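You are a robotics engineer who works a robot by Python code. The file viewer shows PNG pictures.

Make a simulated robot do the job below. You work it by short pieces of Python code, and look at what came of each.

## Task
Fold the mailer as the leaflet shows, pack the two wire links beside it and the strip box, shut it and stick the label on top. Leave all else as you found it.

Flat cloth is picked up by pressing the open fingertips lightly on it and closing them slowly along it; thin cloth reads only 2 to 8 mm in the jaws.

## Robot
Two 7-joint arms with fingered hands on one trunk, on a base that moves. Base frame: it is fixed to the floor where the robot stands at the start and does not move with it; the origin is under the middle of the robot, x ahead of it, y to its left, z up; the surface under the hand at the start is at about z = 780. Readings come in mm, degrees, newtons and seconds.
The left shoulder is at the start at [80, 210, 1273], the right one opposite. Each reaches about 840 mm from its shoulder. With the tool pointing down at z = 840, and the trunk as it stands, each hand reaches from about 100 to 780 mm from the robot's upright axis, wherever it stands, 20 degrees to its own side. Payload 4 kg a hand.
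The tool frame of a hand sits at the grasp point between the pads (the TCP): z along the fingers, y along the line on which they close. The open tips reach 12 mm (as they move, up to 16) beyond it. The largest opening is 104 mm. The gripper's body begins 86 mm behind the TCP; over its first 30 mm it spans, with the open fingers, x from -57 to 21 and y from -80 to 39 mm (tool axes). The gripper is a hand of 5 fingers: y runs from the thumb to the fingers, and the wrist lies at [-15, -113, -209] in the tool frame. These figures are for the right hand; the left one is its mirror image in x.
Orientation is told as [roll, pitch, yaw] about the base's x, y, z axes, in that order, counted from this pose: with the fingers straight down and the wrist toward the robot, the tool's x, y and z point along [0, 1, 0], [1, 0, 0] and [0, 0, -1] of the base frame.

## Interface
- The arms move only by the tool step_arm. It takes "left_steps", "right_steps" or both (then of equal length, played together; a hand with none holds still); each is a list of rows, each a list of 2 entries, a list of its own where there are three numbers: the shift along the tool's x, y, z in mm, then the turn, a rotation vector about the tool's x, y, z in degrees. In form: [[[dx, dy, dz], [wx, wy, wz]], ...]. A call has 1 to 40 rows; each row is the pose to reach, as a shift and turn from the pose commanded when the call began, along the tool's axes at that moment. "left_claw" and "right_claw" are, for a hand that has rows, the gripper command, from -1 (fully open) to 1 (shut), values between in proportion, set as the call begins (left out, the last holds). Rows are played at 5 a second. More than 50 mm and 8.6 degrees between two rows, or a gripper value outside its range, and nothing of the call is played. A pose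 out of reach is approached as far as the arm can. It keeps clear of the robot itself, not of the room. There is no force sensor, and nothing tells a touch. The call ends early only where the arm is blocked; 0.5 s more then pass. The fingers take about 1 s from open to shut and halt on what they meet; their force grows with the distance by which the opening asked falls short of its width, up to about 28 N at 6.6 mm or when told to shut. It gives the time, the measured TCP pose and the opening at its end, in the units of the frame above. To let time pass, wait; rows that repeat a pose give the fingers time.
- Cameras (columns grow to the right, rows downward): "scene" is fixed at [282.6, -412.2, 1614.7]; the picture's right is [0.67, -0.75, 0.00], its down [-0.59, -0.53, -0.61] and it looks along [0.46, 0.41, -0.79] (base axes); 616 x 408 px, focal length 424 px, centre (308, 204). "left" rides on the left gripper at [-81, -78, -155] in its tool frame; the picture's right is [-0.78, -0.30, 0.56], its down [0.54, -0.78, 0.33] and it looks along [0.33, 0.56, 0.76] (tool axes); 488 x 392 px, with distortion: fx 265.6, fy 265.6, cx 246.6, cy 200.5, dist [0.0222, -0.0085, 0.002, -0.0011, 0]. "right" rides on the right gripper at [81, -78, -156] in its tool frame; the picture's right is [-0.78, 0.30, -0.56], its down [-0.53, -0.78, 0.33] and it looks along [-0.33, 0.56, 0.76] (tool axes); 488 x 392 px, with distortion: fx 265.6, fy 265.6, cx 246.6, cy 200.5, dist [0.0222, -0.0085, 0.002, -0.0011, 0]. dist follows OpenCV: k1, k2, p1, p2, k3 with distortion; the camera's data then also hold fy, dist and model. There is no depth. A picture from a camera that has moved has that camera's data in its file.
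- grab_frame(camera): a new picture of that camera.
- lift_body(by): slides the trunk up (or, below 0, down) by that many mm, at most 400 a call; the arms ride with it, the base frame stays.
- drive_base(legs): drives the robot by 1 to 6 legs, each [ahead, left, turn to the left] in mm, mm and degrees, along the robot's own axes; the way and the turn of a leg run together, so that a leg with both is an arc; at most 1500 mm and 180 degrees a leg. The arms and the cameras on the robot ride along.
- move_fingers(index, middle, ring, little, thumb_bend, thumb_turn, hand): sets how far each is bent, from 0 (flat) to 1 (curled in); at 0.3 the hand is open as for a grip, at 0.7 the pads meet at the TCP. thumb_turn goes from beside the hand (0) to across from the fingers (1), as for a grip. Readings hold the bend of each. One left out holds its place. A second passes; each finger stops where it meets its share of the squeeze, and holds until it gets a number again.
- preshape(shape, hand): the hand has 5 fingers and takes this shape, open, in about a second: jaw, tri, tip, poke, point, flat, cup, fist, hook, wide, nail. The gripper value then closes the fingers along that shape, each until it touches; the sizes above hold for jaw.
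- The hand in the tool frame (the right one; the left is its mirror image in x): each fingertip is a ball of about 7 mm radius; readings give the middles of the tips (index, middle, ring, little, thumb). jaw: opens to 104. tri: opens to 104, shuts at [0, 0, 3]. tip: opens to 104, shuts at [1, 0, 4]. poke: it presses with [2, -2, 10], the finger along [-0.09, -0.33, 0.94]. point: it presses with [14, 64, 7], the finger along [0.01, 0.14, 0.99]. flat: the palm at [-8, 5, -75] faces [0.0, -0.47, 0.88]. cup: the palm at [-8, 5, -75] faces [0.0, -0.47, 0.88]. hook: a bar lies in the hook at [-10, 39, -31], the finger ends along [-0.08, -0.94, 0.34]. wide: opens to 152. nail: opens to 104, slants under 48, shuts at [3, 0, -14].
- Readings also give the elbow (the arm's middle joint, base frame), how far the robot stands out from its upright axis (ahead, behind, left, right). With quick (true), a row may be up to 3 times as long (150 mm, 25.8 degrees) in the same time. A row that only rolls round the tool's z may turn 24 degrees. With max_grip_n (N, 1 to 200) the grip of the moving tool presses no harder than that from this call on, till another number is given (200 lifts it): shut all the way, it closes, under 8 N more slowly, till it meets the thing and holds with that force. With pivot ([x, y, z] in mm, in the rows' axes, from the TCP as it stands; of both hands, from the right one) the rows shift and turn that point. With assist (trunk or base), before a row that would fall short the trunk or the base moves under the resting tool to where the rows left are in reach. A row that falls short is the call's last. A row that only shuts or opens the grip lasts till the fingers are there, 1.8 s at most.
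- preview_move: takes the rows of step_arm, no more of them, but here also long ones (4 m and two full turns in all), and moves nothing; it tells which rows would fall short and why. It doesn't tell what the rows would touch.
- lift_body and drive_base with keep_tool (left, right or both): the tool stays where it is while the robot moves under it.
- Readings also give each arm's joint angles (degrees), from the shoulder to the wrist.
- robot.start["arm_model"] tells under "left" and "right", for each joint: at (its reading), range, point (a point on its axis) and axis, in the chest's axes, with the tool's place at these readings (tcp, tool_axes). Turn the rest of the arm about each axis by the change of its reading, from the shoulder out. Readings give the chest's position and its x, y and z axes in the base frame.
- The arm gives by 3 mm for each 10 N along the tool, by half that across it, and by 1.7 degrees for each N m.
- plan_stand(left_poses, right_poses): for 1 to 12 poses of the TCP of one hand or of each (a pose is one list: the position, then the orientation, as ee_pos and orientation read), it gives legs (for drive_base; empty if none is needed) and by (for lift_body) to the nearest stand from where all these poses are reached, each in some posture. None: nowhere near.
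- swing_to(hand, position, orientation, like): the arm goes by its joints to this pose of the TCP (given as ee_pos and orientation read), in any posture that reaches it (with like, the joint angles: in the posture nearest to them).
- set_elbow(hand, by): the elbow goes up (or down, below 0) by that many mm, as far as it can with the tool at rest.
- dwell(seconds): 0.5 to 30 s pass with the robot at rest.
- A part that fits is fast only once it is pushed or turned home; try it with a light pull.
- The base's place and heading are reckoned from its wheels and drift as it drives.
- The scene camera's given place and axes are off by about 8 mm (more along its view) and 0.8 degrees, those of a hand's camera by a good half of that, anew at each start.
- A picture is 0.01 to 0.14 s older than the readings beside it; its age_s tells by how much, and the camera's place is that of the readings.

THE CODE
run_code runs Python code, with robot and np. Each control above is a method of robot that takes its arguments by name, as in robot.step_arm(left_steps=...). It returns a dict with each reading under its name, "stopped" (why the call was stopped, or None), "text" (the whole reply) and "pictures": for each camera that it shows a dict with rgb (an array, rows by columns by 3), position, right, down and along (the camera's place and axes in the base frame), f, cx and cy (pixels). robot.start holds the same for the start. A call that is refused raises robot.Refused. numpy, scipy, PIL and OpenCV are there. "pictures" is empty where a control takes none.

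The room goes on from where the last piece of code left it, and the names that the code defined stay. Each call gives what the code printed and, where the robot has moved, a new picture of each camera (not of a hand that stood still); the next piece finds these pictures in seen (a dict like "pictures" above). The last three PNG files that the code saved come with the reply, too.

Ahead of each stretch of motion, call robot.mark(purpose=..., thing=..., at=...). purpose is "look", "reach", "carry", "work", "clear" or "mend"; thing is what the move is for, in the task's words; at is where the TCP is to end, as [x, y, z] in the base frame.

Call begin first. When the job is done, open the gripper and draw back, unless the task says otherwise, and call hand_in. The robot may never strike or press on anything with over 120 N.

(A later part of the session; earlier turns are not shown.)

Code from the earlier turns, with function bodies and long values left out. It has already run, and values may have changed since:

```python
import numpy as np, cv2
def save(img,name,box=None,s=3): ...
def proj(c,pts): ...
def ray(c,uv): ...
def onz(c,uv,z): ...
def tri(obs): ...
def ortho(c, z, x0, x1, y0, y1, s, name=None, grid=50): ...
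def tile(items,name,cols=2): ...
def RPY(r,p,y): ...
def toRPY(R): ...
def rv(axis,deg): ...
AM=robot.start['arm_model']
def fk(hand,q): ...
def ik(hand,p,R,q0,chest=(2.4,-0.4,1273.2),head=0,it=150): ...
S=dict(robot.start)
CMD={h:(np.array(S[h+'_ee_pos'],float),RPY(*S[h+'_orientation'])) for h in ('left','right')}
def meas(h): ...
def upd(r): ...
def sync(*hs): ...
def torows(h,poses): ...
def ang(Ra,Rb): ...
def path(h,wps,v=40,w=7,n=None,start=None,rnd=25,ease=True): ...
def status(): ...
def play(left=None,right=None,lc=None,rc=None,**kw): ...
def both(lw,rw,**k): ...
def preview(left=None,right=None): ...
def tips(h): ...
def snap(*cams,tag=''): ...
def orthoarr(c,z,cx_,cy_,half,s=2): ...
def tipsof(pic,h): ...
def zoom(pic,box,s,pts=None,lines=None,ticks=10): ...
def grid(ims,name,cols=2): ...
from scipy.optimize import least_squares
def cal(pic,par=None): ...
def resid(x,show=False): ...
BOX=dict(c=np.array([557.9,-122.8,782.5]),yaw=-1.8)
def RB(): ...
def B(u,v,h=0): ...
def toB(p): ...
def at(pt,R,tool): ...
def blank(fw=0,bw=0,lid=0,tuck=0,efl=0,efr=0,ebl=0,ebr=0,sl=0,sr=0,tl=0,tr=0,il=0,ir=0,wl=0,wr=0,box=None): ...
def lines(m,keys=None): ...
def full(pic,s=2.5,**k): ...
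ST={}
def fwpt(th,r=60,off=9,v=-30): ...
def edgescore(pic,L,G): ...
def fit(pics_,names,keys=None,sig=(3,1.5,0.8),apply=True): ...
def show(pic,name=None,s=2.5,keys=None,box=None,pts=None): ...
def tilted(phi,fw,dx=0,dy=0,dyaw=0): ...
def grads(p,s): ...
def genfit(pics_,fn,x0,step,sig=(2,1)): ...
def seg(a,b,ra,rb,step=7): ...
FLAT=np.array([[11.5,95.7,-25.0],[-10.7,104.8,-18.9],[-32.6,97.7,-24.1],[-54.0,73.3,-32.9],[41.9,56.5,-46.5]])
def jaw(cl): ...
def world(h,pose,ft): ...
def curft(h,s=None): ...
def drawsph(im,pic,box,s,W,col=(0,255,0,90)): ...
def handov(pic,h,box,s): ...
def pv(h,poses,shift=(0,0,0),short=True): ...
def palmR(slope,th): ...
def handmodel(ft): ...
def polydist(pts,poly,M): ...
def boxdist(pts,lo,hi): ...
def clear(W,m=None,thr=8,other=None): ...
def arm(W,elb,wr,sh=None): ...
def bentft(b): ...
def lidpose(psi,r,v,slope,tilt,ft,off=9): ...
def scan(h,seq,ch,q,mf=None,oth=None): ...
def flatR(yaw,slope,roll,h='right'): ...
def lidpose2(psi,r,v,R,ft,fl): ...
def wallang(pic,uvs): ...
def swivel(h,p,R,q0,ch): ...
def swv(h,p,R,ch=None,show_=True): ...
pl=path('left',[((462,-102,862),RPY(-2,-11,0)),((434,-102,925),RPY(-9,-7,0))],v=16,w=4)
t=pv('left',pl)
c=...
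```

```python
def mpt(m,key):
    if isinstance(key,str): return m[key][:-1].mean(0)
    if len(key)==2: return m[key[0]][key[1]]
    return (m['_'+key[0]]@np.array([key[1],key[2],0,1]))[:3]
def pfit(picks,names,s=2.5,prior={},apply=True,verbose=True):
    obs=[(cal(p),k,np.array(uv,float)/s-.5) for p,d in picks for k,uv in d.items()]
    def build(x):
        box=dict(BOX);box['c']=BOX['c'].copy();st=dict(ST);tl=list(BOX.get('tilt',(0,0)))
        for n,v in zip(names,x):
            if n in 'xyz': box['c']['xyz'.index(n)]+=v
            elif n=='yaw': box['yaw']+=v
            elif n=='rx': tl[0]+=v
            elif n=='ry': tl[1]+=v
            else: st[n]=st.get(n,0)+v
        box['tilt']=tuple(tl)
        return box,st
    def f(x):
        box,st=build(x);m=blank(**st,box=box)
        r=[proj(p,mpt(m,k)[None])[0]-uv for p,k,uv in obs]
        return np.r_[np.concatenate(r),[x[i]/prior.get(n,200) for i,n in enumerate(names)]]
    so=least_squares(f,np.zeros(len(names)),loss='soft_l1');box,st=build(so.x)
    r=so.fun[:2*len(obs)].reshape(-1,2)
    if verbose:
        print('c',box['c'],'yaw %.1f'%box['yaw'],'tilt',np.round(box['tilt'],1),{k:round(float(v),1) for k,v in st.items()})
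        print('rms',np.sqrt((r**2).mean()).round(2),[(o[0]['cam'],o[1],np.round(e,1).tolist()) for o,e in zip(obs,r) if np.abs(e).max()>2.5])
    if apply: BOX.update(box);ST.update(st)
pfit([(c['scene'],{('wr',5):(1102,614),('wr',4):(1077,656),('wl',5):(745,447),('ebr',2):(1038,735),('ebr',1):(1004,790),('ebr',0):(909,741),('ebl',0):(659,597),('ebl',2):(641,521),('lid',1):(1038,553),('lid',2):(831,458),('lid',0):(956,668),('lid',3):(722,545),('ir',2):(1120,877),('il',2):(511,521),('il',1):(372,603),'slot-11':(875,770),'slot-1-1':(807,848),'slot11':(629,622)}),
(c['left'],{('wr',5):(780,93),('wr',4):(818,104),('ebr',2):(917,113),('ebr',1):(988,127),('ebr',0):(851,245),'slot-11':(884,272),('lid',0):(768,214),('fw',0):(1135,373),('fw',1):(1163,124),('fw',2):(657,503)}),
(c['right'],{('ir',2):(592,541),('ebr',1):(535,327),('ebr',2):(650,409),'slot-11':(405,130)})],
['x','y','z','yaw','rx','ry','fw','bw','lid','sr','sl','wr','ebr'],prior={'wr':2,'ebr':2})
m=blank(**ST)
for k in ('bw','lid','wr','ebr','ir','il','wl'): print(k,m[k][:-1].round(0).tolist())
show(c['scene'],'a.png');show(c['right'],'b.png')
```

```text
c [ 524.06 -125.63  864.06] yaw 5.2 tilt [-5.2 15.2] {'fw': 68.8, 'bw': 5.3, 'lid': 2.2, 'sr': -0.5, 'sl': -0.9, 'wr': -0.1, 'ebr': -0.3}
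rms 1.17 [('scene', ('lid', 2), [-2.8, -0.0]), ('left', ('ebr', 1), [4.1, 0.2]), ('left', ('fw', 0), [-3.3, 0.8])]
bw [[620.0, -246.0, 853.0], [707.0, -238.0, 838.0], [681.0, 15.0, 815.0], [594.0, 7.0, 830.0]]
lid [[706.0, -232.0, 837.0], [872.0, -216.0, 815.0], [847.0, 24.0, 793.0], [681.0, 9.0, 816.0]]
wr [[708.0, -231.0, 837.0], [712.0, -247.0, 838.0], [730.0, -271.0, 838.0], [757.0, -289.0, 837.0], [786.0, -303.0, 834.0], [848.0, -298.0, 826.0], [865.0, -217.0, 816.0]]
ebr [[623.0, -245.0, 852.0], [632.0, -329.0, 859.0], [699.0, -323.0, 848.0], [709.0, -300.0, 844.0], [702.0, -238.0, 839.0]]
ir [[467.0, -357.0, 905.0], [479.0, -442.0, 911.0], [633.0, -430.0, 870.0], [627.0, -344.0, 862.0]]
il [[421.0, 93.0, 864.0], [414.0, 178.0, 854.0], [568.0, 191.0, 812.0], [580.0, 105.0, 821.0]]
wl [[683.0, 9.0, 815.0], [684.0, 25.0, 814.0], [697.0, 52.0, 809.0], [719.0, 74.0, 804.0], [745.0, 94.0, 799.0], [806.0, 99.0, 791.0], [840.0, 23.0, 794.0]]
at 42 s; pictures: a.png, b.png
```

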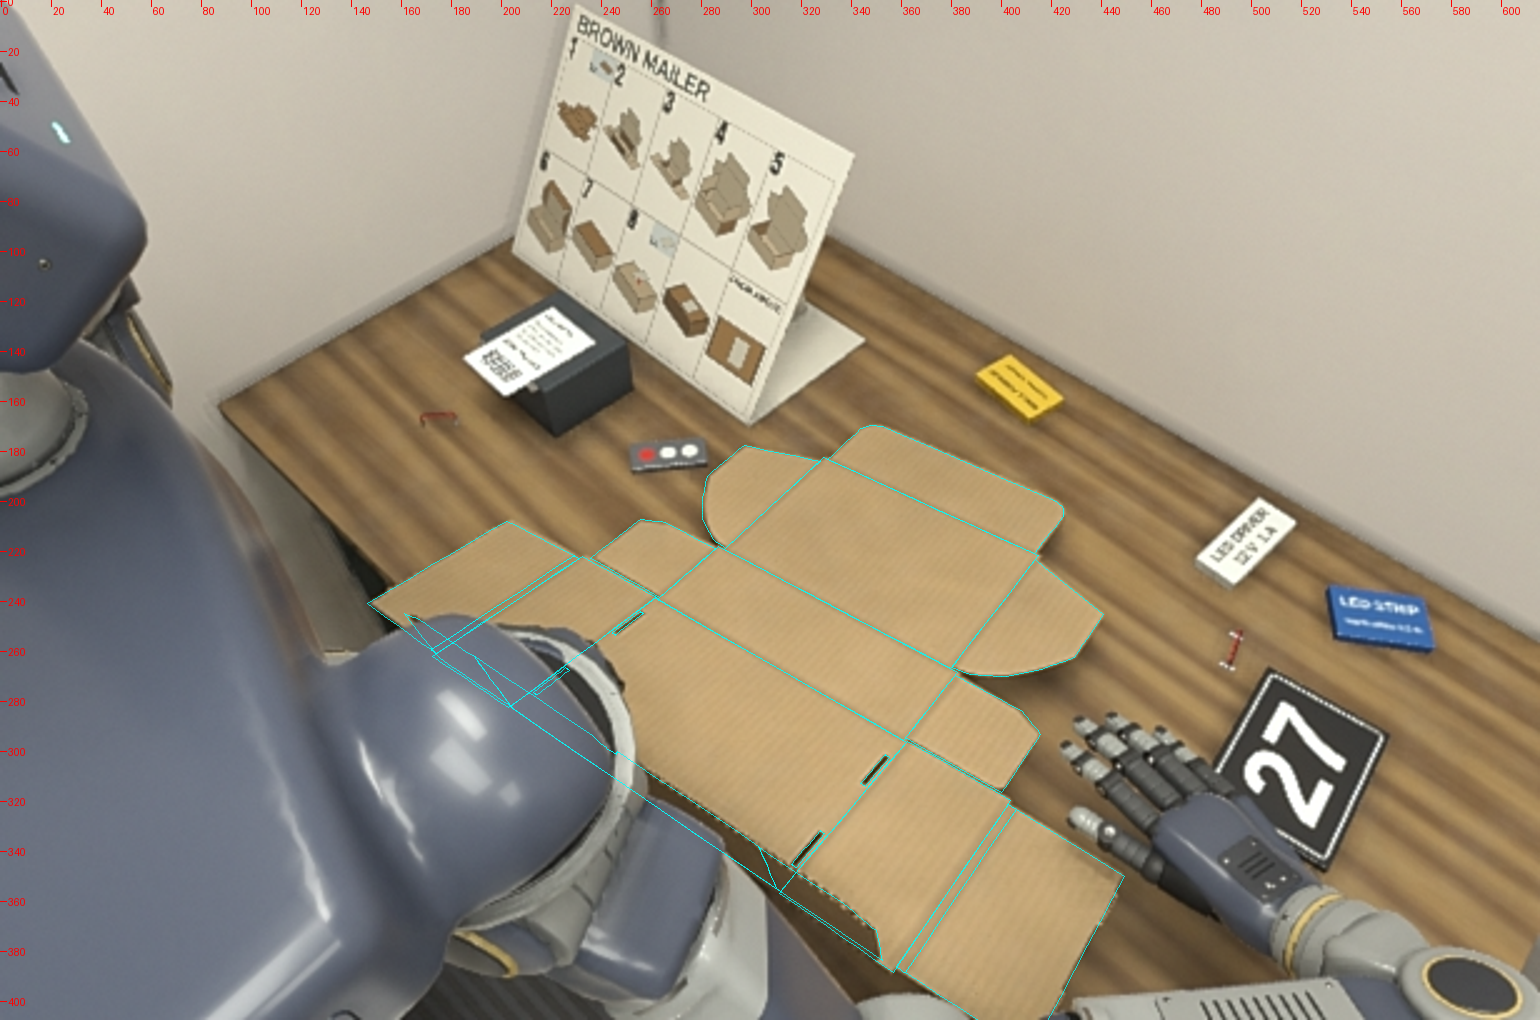

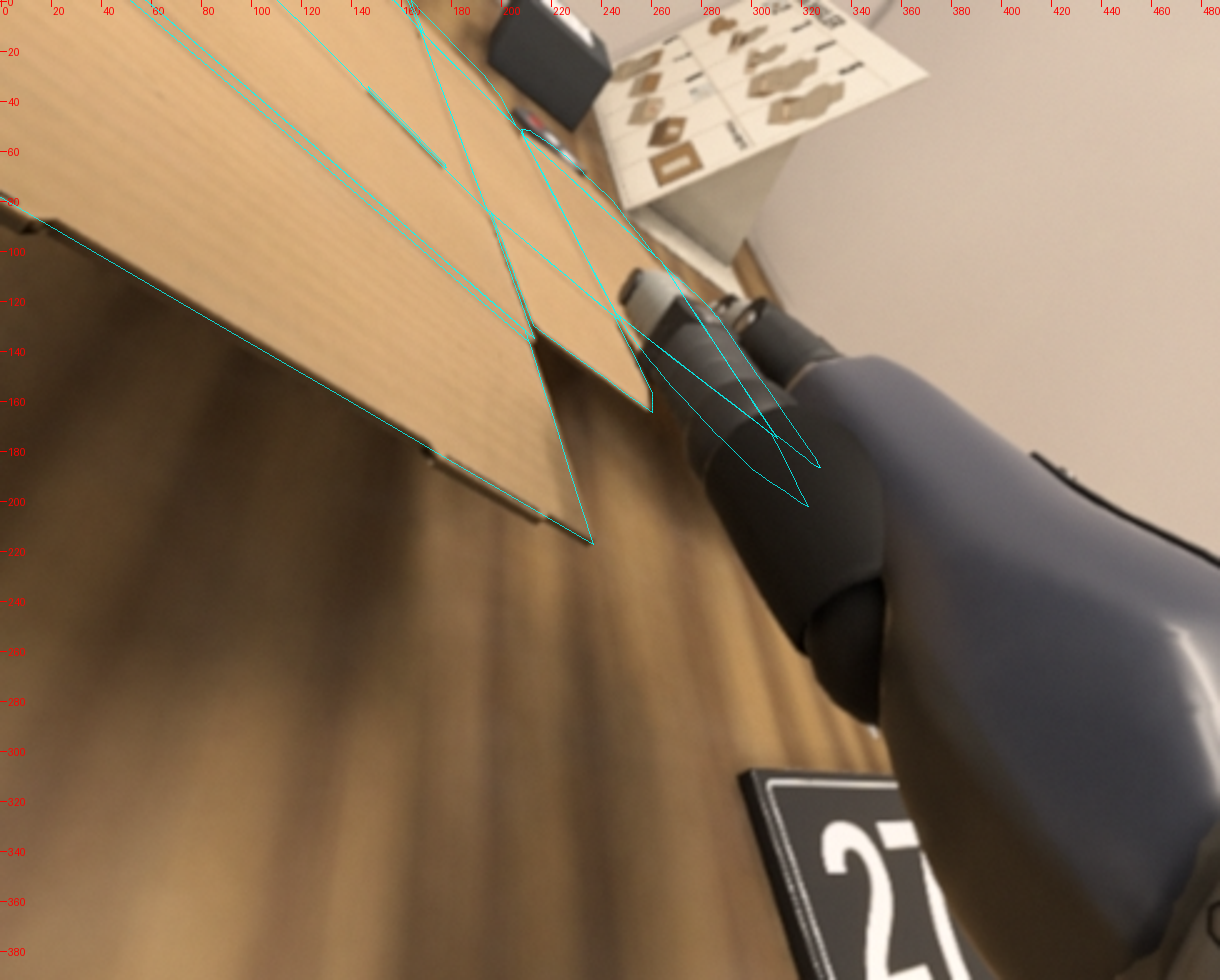

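```python
MID=FLAT[1]
rw=[at((728,-345,850),flatR(74,7,0),MID),at((733,-325,804),flatR(76,6,0),MID),at((738,-200,799),flatR(84,6,0),MID)]
pr=path('right',rw,v=25,rnd=15)
print(pv('right',pr))
m=blank(**ST);q=S['right_joint angles']
for p,R in pr:
    q,e,el,wr=ik('right',p,R,q,S['chest position']);print(np.round(p+R@MID),np.round(q),round(e),np.round(el),clear(arm(world('right',(p,R),FLAT),el,wr),m))
```

```text
every row is in reach
[ 703. -349.  887.] [  64.   48.  -29.   48.   76. -113. -103.] 0 [ 405. -407.  960.] 
[ 712. -347.  874.] [  60.   49.  -23.   43.   71. -113. -107.] 0 [ 421. -400.  961.] thumb-ir 7, fore-ir 7
[ 722. -346.  859.] [  55.   50.  -14.   36.   63. -113. -111.] 0 [ 441. -391.  964.] thumb-ir 4, fore-efr 6, fore-ir 4
[ 729. -341.  842.] [  50.   51.   -2.   30.   51. -112. -117.] 0 [ 463. -379.  967.] fore-efr -7, fore-ir 8
[ 731. -333.  822.] [  45.   51.   14.   25.   36. -112. -123.] 0 [ 483. -365.  971.] fore-efr -11
[ 733. -320.  806.] [  41.   52.   29.   22.   22. -110. -127.] 0 [ 499. -352.  976.] fore-efr -3
[ 734. -297.  803.] [  38.   49.   25.   26.   27. -111. -125.] 0 [ 496. -338.  963.] fore-efr -10, fore-ir 2
[ 735. -274.  802.] [  36.   46.   21.   31.   32. -111. -123.] 0 [ 491. -324.  951.] fore-efr -16, fore-sr 3, fore-tr 2, fore-ir -4
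[ 736. -253.  801.] [  33.   44.   19.   35.   35. -112. -121.] 0 [ 487. -312.  943.] fore-efr -18, fore-sr -4, fore-tr -4, fore-ir -7
[ 737. -234.  800.] [  31.   42.   19.   37.   36. -112. -120.] 0 [ 486. -300.  938.] cam-ir -5, fore-fw 8, fore-efr -19, fore-sr -8, fore-tr -8, fore-ir -8
[ 737. -216.  800.] [  28.   41.   20.   39.   37. -112. -119.] 0 [ 486. -290.  934.] palm-ebr 6, cam-ir -12, fore-base 2, fore-fw -1, fore-efr -18, fore-sr -10, fore-tr -9, fore-ir -9
[ 738. -200.  799.] [  25.   40.   22.   41.   36. -112. -118.] 0 [ 486. -279.  931.] palm-ebr 3, palm-wr 2, cam-ir -14, fore-base -5, fore-fw -7, fore-efr -17, fore-sr -12, fore-tr -9, fore-ir -9
at 42 s; pictures: scene
```

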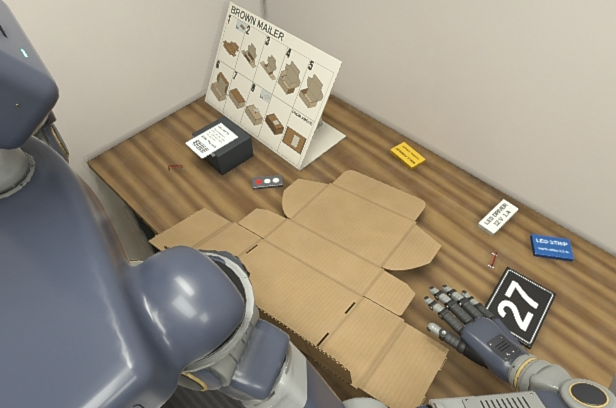

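```python
robot.mark(purpose='reach',thing='mailer back wall',at=[float(a) for a in CMD['right'][0]])
r=upd(robot.set_elbow(hand='right',by=130));status()
Bsave=(dict(BOX),dict(ST))
def rotbox(deg,piv):
    b=dict(BOX);b['c']=np.array(piv)+rv([0,0,1],deg)@(BOX['c']-piv);b['yaw']=BOX['yaw']+deg;return b
m=blank(**ST,box=rotbox(-9,meas('left')[0]))
for k in ('bw','wr','ebr','ir','efr'): print(k,m[k][:-1].round(0).tolist())
print(pv('left',path('left',[(CMD['left'][0],rv([0,0,1],-9)@CMD['left'][1])],w=2)))
rw=[at((700,-372,850),flatR(72,7,0),MID),at((703,-365,804),flatR(72,6,0),MID),at((716,-245,799),flatR(84,6,0),MID)]
pr=path('right',rw,v=25,rnd=15)
print(pv('right',pr))
q=S['right_joint angles']
for p,R in pr:
    q,e,el,wr=ik('right',p,R,q,S['chest position']);print(np.round(p+R@MID),np.round(q),round(e),np.round(el),clear(arm(world('right',(p,R),FLAT),el,wr),m))
```

```text
left [ 437.6 -103.1  924.6] [-9.  -7.2  0.2] err [ 3.6 -1.1 -0.4] dang [ 0.  -0.2  0.2] gap 0.0 q [-106.3, 18.0, 12.4, 118.5, -56.0, -115.2, 61.9] elb [298.1, 136.8, 884.2]
right [ 655.7 -433.5  846.9] [  0.1 -20.2  71.8] err [-0.7  0.7  0.5] dang [ 0.2  0.  -0.2] gap 96.0 q [81.8, 73.1, -98.6, 52.7, 137.6, -87.4, -108.5] elb [346.6, -496.7, 1089.6]
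t 43.8 chest [243.7, -3.7, 1175.3] [241.4, -2.4, 0.3]
bw [[595.0, -272.0, 853.0], [682.0, -278.0, 838.0], [696.0, -24.0, 815.0], [609.0, -18.0, 830.0]]
wr [[685.0, -272.0, 837.0], [686.0, -288.0, 838.0], [700.0, -315.0, 838.0], [724.0, -337.0, 837.0], [751.0, -355.0, 834.0], [812.0, -359.0, 826.0], [842.0, -283.0, 816.0]]
ebr [[598.0, -273.0, 852.0], [594.0, -356.0, 859.0], [662.0, -361.0, 848.0], [675.0, -340.0, 844.0], [678.0, -278.0, 839.0]]
ir [[427.0, -358.0, 905.0], [425.0, -445.0, 911.0], [579.0, -457.0, 870.0], [587.0, -371.0, 862.0]]
efr [[429.0, -259.0, 901.0], [425.0, -343.0, 908.0], [418.0, -336.0, 977.0], [418.0, -313.0, 987.0], [421.0, -251.0, 981.0]]
every row is in reach
every row is in reach
[ 696. -356.  885.] [  79.   71.  -99.   47.  138.  -88. -111.] 0 [ 357. -496. 1083.] 
[ 698. -363.  870.] [  77.   70.  -99.   42.  138.  -90. -115.] 0 [ 368. -492. 1075.] 
[ 700. -370.  852.] [  74.   68.  -99.   36.  138.  -91. -118.] 0 [ 381. -486. 1066.] 
[ 701. -369.  832.] [  71.   66.  -99.   30.  138.  -92. -121.] 0 [ 393. -478. 1055.] 
[ 703. -364.  811.] [  67.   63.  -98.   24.  138.  -93. -125.] 0 [ 406. -469. 1043.] 
[ 705. -345.  803.] [  66.   62.  -98.   25.  138.  -92. -125.] 0 [ 411. -465. 1039.] 
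[ 708. -321.  802.] [  66.   62.  -99.   29.  137.  -90. -124.] 0 [ 413. -464. 1038.] 
[ 710. -299.  801.] [  65.   62. -100.   32.  137.  -88. -123.] 0 [ 417. -462. 1037.] 
[ 712. -279.  800.] [  63.   62. -100.   34.  137.  -87. -122.] 0 [ 422. -459. 1037.] 
[ 714. -261.  800.] [  62.   61. -101.   36.  137.  -86. -121.] 0 [ 428. -457. 1036.] palm-wr 5, cam-ir -1
[ 716. -245.  799.] [  61.   61. -101.   37.  137.  -85. -121.] 0 [ 434. -453. 1035.] palm-wr -2, cam-ir -1
at 44 s; pictures: scene
```

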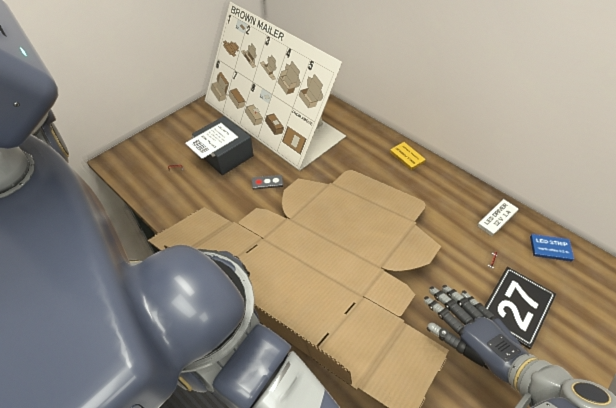

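```python
pr=path('right',[at((700,-378,885),flatR(73,7,0),MID),at((704,-375,812),flatR(74,6,0),MID)],v=18,rnd=12)
pl=path('left',[(CMD['left'][0],rv([0,0,1],-9)@CMD['left'][1])],n=max(4,len(pr)-2),w=3)
robot.mark(purpose='reach',thing='mailer back wall',at=[float(a) for a in pr[-1][0]])
play(left=pl,right=pr);status()
c=snap()
BOX.update(rotbox(-9,meas('left')[0]))
show(c['scene'],'a.png');show(c['right'],'b.png');show(c['left'],'c.png')
```

```text
left [ 436.4 -101.6  924. ] [-8.7 -6.9 -8.8] err [ 2.4  0.4 -1. ] dang [0.3 0.1 0.2] gap 0.0 q [-95.9, 14.7, 2.3, 123.1, -48.3, -113.2, 57.2] elb [317.6, 151.5, 876.7]
right [ 668.5 -458.3  756.9] [  0.  -21.9  73.7] err [-0.4  0.3  1.7] dang [-0.1  0.  -0.3] gap 96.0 q [63.7, 63.8, -94.4, 16.3, 135.4, -98.2, -127.7] elb [423.0, -461.5, 1042.6]
t 45.9 chest [244.8, -3.0, 1172.4] [241.4, -2.4, 0.3]
at 46 s; pictures: scene, right, left, a.png, b.png, c.png
```

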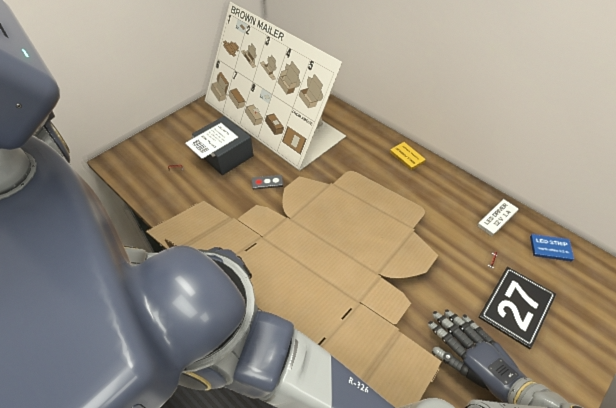

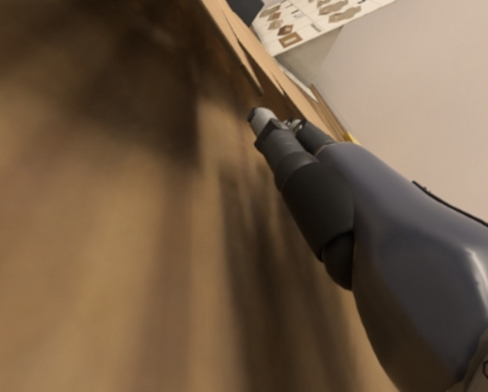

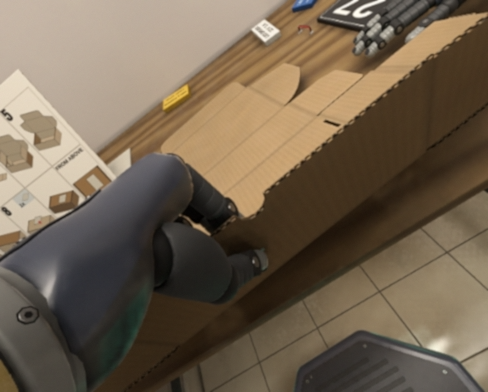

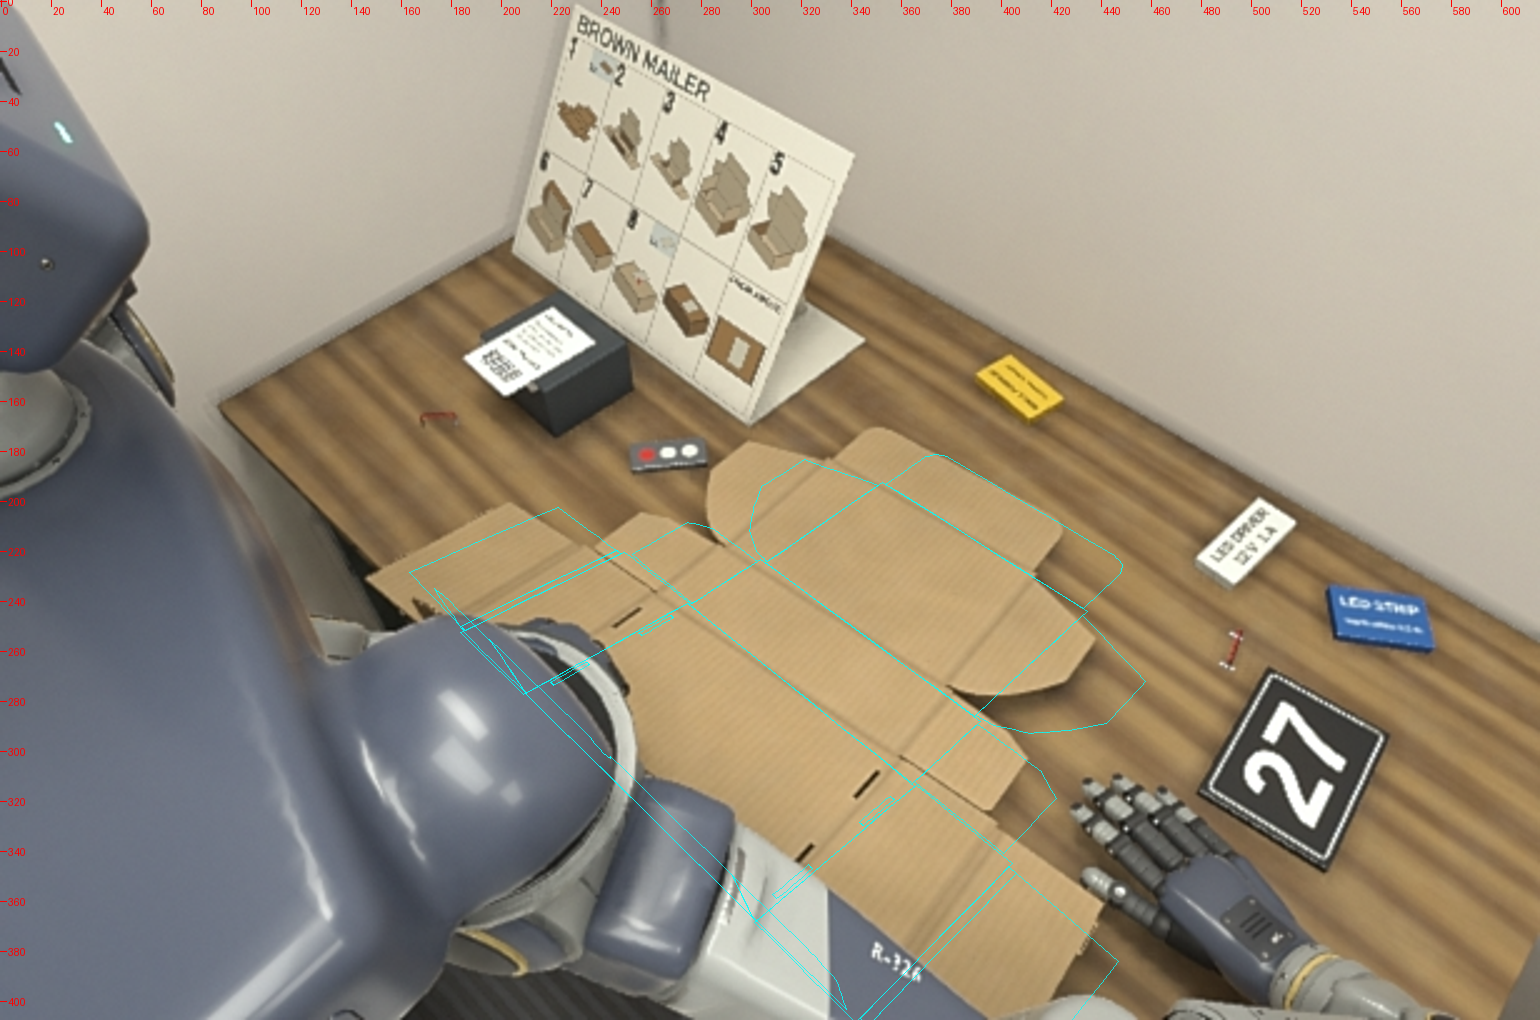

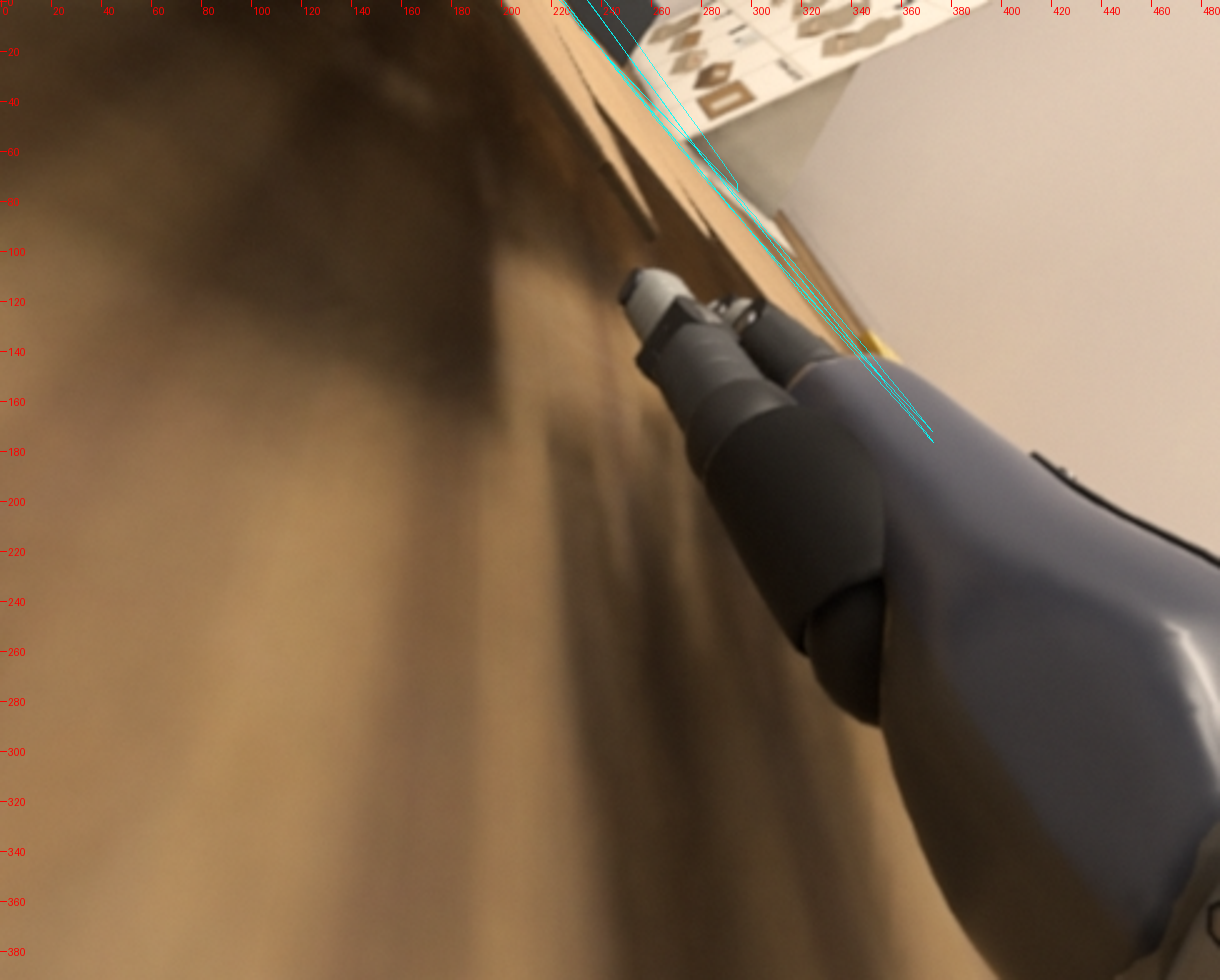

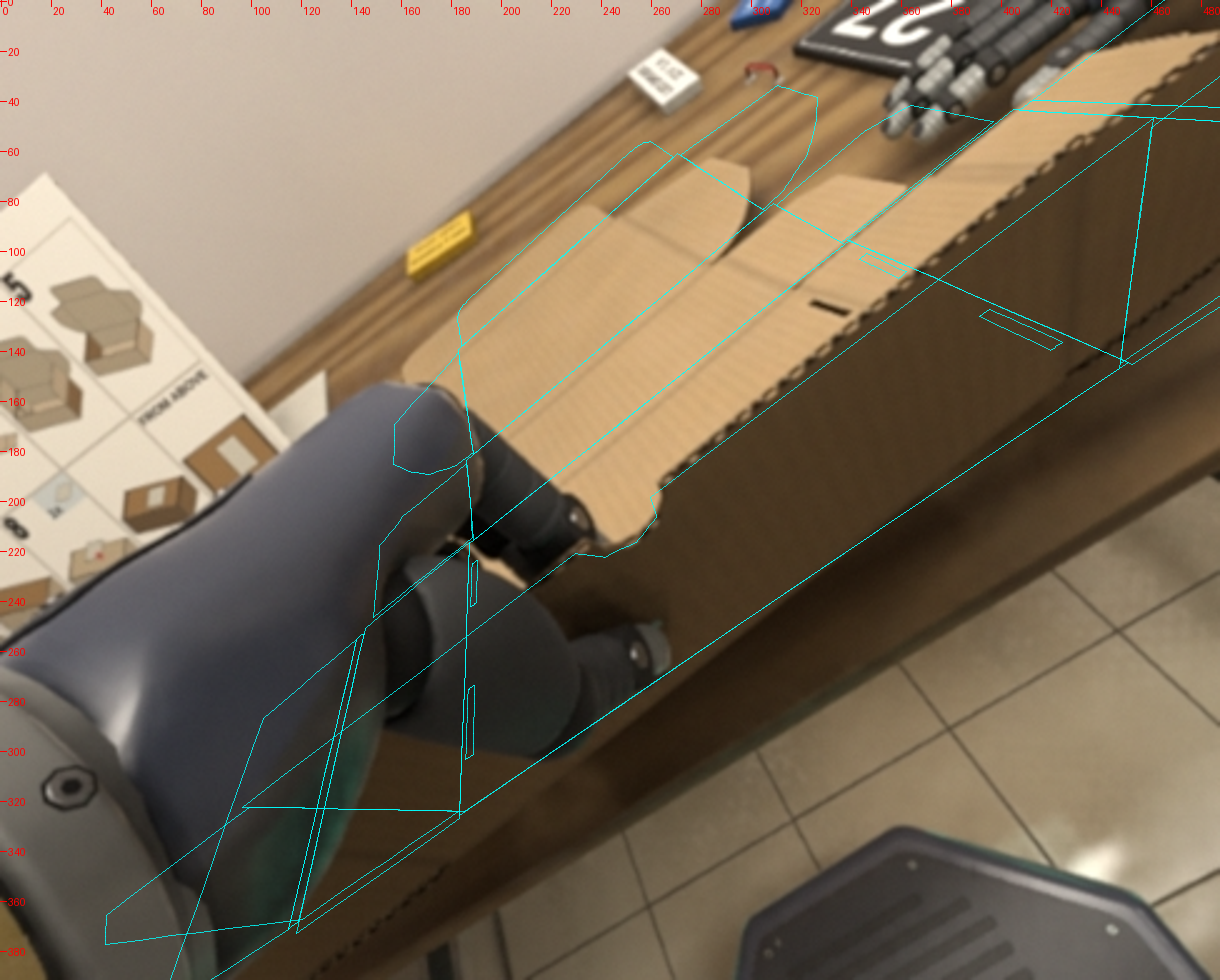

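```python
BOX.update(Bsave[0])
pfit([(c['scene'],{('wr',5):(1095,636),('wr',4):(1069,680),('wl',5):(749,442),('ebr',2):(1028,758),('ebr',1):(992,811),('ebr',0):(900,756),('ebl',0):(657,592),('ebl',2):(641,513),('lid',1):(1033,572),('lid',2):(833,459),('lid',0):(947,686),('lid',3):(722,545),('ir',2):(1102,905),('il',2):(509,502),('il',1):(367,578),'slot-11':(866,784),'slot11':(626,617)}),
(c['left'],{('wr',5):(712,158),('wr',4):(750,168),('ebr',2):(838,175),('ebr',1):(908,185),('ebr',0):(792,291),'slot-11':(830,308),('lid',0):(710,264),('fw',0):(1068,373),('fw',1):(1077,178),('fw',2):(664,490)}),
(c['right'],{('ir',2):(655,238)})],
['x','y','z','yaw','rx','ry','fw','bw','lid','sr','sl','wr','ebr'],prior={'wr':2,'ebr':2})
m=blank(**ST)
for k in ('bw','lid','wr','ebr','ir','il','wl'): print(k,m[k][:-1].round(0).tolist())
print(S['left_fingertips'])
show(c['scene'],'a.png');show(c['right'],'b.png')
```

```text
c [ 521.58 -122.63  855.96] yaw 3.7 tilt [-0.6 15.5] {'fw': 70.4, 'bw': 4.8, 'lid': 3.0, 'sr': 0.0, 'sl': -0.1, 'wr': -0.0, 'ebr': 0.3}
rms 1.67 [('left', ('fw', 0), [-5.2, 4.7]), ('left', ('fw', 1), [-0.2, -8.3])]
bw [[613.0, -245.0, 834.0], [700.0, -239.0, 818.0], [683.0, 16.0, 815.0], [596.0, 10.0, 832.0]]
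lid [[699.0, -233.0, 818.0], [865.0, -222.0, 795.0], [849.0, 20.0, 793.0], [683.0, 9.0, 815.0]]
wr [[701.0, -233.0, 818.0], [704.0, -248.0, 818.0], [722.0, -273.0, 816.0], [748.0, -292.0, 813.0], [777.0, -307.0, 809.0], [838.0, -303.0, 801.0], [858.0, -222.0, 796.0]]
ebr [[616.0, -245.0, 834.0], [621.0, -328.0, 835.0], [689.0, -324.0, 822.0], [699.0, -301.0, 820.0], [695.0, -239.0, 819.0]]
ir [[457.0, -354.0, 880.0], [465.0, -440.0, 881.0], [619.0, -430.0, 838.0], [616.0, -344.0, 836.0]]
il [[427.0, 99.0, 876.0], [424.0, 185.0, 874.0], [578.0, 195.0, 831.0], [586.0, 109.0, 831.0]]
wl [[685.0, 9.0, 815.0], [686.0, 25.0, 815.0], [700.0, 52.0, 812.0], [724.0, 74.0, 809.0], [750.0, 93.0, 805.0], [811.0, 97.0, 796.0], [842.0, 20.0, 794.0]]
[[-6.5, 3.5, 5.2], [10.4, 3.2, 2.8], [27.3, -1.8, -1.0], [42.3, 0.0, -12.3], [-1.1, -8.1, 1.7]]
at 46 s; pictures: a.png, b.png
```

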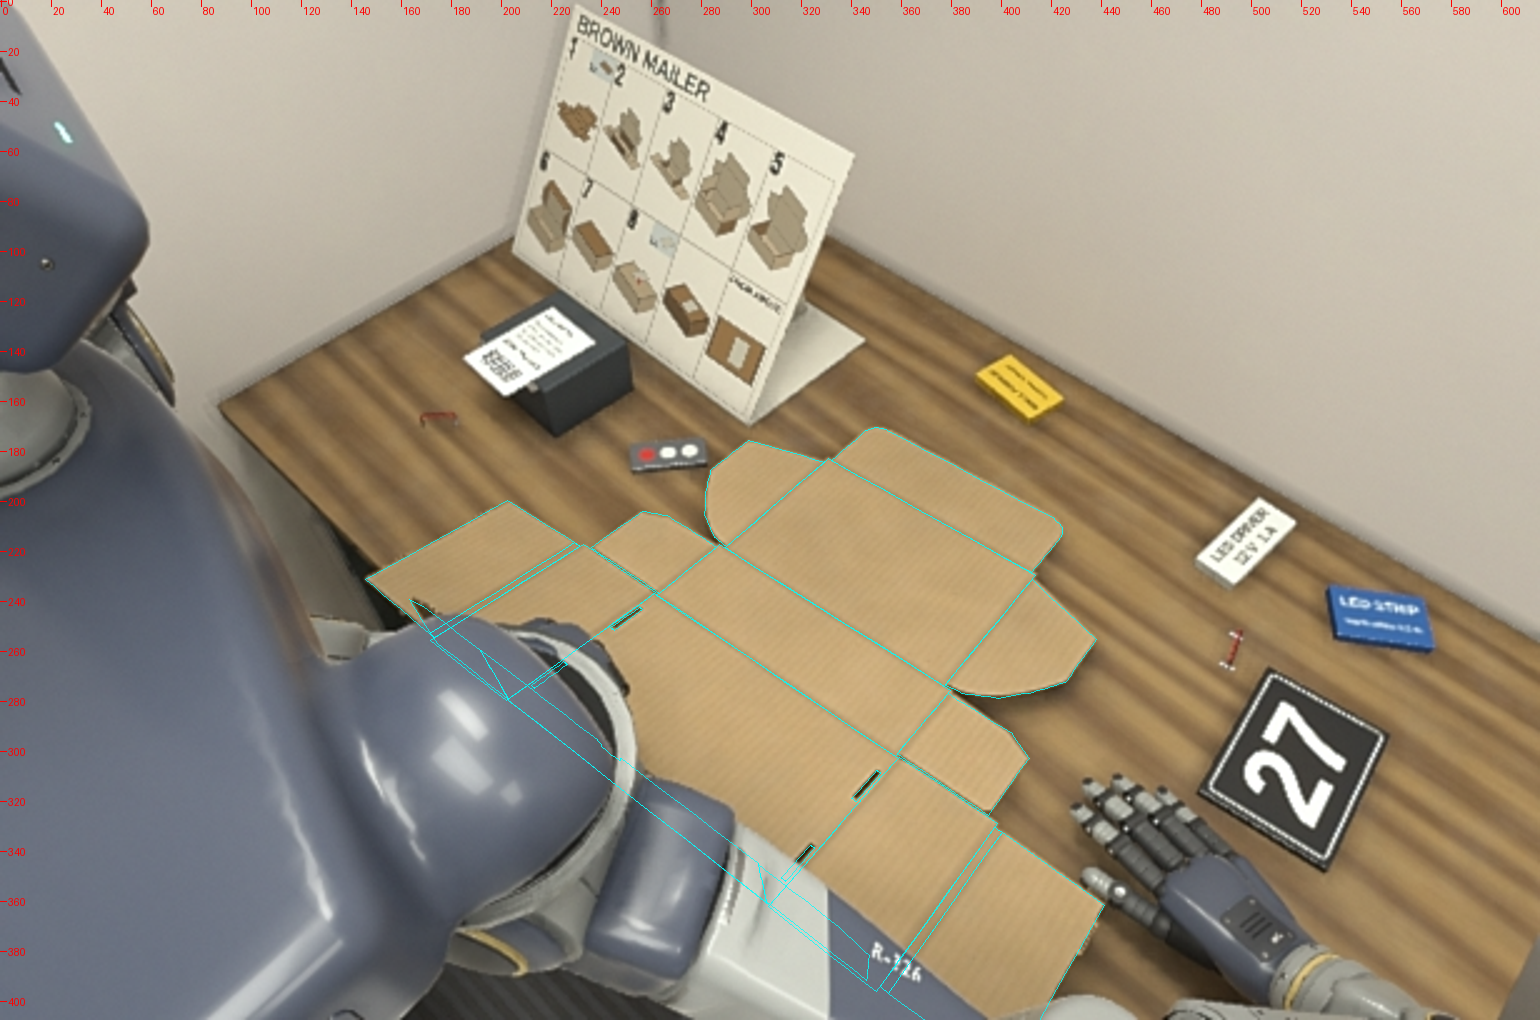

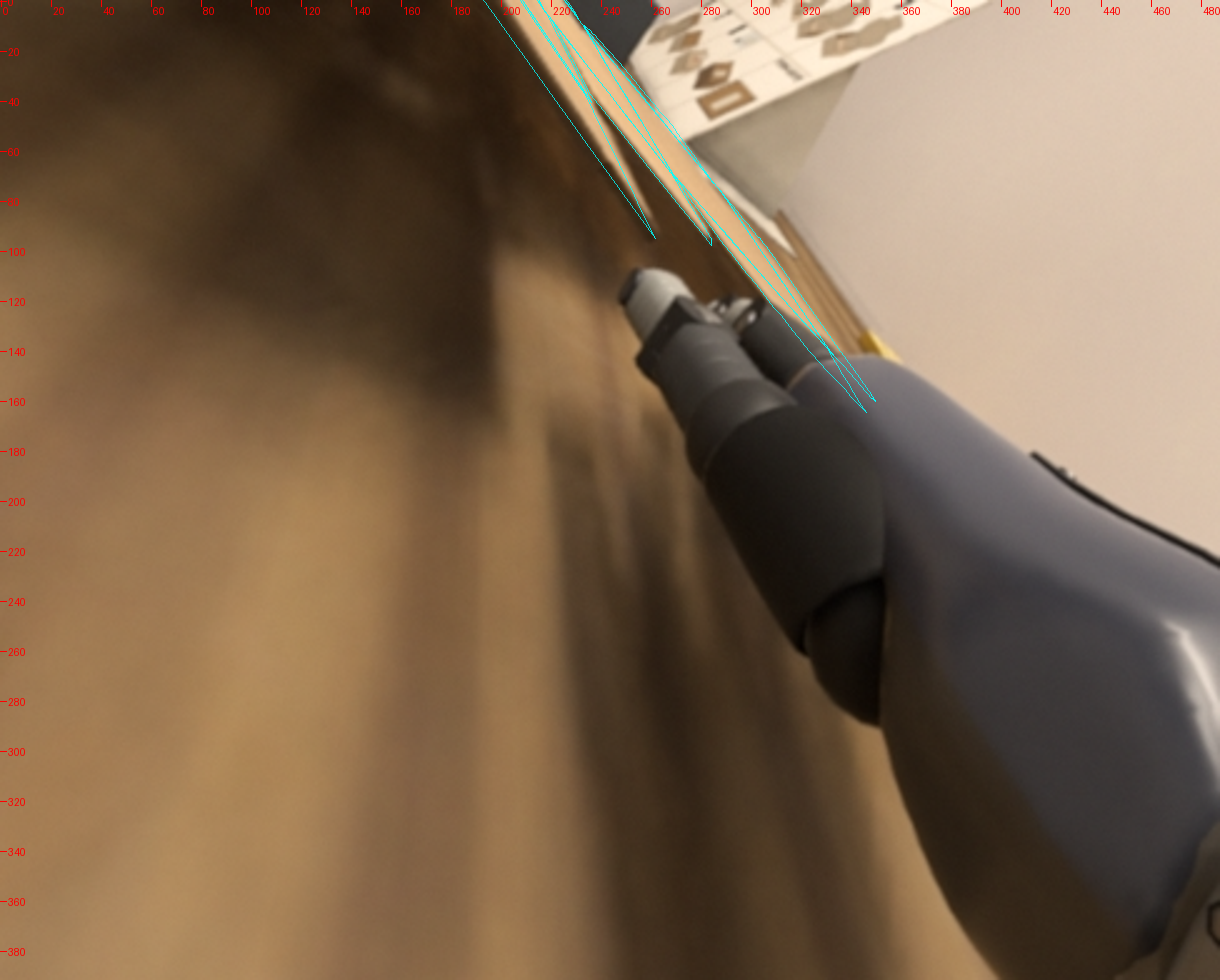

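```python
rw=[at((728,-315,795),flatR(78,7,0),MID),at((743,-205,793),flatR(88,6,0),MID)]
pr=path('right',rw,v=20,rnd=15)
print(pv('right',pr))
q=S['right_joint angles']
for p,R in pr:
    q,e,el,wr=ik('right',p,R,q,S['chest position']);print(np.round(p+R@MID),np.round(q),round(e),np.round(el),clear(arm(world('right',(p,R),FLAT),el,wr),m))
print(pv('left',path('left',[((420,-102,925),RPY(-9,-7,-4))],n=4)))
print(pv('left',path('left',[((414,-102,824),RPY(0,-8,0))],n=6)))
```

```text
every row is in reach
[ 709. -363.  809.] [  61.   63.  -94.   16.  135.  -97. -128.] 0 [ 433. -457. 1039.] 
[ 714. -350.  805.] [  61.   63.  -94.   17.  135.  -96. -127.] 0 [ 436. -455. 1037.] 
[ 720. -336.  801.] [  60.   62.  -94.   19.  135.  -94. -126.] 0 [ 439. -452. 1035.] 
[ 726. -320.  797.] [  59.   62.  -94.   21.  135.  -93. -125.] 0 [ 443. -449. 1033.] 
[ 730. -302.  795.] [  58.   61.  -95.   23.  135.  -91. -124.] 0 [ 446. -447. 1031.] middle-TABLE 7
[ 732. -283.  794.] [  57.   61.  -95.   25.  135.  -90. -123.] 0 [ 449. -444. 1030.] middle-TABLE 6, ring-wr 7
[ 735. -264.  794.] [  56.   61.  -95.   27.  134.  -89. -123.] 0 [ 454. -441. 1029.] middle-TABLE 6, ring-wr 4, little-wr 5, little-TABLE 8
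[ 737. -247.  794.] [  54.   61.  -95.   28.  134.  -88. -122.] 0 [ 459. -437. 1027.] middle-wr 6, middle-TABLE 6, ring-wr 2, ring-TABLE 8, little-wr 1, little-TABLE 7, thumb-ebr 8
[ 739. -232.  793.] [  53.   60.  -95.   29.  134.  -88. -121.] 0 [ 465. -433. 1026.] index-wr 7, index-TABLE 8, middle-wr 4, middle-TABLE 5, ring-wr -0, ring-TABLE 8, little-wr -1, little-TABLE 7, thumb-ebr 5, palm-ebr 7, cam-ir 6
[ 741. -218.  793.] [  51.   60.  -95.   29.  134.  -87. -121.] 0 [ 470. -428. 1025.] index-wr 5, index-TABLE 8, middle-wr 3, middle-TABLE 5, ring-lid 5, ring-wr -2, ring-TABLE 7, little-wr -3, little-TABLE 6, thumb-ebr 2, palm-ebr 5, palm-wr -3, cam-ir 3
[ 743. -205.  793.] [  50.   60.  -95.   29.  134.  -87. -121.] 0 [ 476. -424. 1025.] index-wr 3, index-TABLE 7, middle-lid 7, middle-wr 1, middle-TABLE 5, ring-lid 3, ring-wr -3, ring-TABLE 7, little-wr -6, little-TABLE 6, thumb-ebr 1, palm-ebr 5, palm-wr -13, cam-ir 6
every row is in reach
every row is in reach
at 46 s; pictures: scene
```

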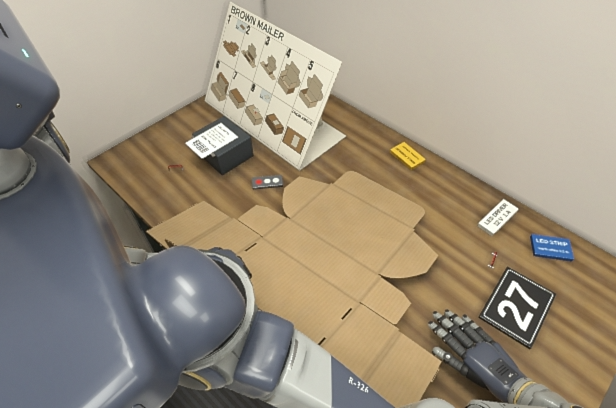

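```python
rw=[at((728,-315,795),flatR(78,7,3),MID),at((737,-240,794),flatR(86,6,5),MID),at((741,-215,803),flatR(88,3,5),MID),at((742,-198,820),flatR(89,-2,4),MID)]
pr=path('right',rw,v=18,rnd=10)
print(pv('right',pr))
for p,R in pr[4:]: print(np.round(p+R@MID),clear(world('right',(p,R),FLAT),None))
robot.mark(purpose='reach',thing='mailer back wall',at=[float(a) for a in pr[-1][0]])
play(right=pr);status()
c=snap()
show(c['scene'],'a.png');full(c['right']).save('b.png');show(c['left'],'c.png')
```

```text
every row is in reach
[ 728. -310.  795.] middle-TABLE 7, little-TABLE 6
[ 731. -293.  795.] middle-TABLE 7, ring-TABLE 8, little-TABLE 6
[ 733. -275.  794.] middle-TABLE 6, ring-TABLE 7, little-TABLE 5
[ 735. -257.  794.] middle-TABLE 6, ring-TABLE 7, little-TABLE 4
[ 737. -241.  795.] middle-TABLE 7, ring-TABLE 7, little-TABLE 4
[ 739. -227.  799.] little-TABLE 7
[ 741. -216.  804.] 
[ 742. -206.  812.] 
[ 742. -198.  820.] 
left [ 436.2 -101.1  923.8] [-9.  -6.9 -9. ] err [ 2.2  0.9 -1.2] dang [ 0.   0.1 -0. ] gap 0.0 q [-96.0, 14.6, 2.3, 123.3, -48.3, -113.1, 57.2] elb [315.8, 152.9, 876.9]
right [ 724.9 -279.5  751.5] [  4.8 -29.6  86.9] err [-0.4 -0.4 -0.6] dang [-0.3  0.2  0.2] gap 96.0 q [45.8, 59.3, -92.1, 22.0, 138.8, -95.8, -120.6] elb [490.5, -406.9, 1022.5]
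t 49.0 chest [243.7, -1.5, 1172.0] [241.4, -2.4, 0.3]
at 49 s; pictures: scene, right, a.png, b.png, c.png
```

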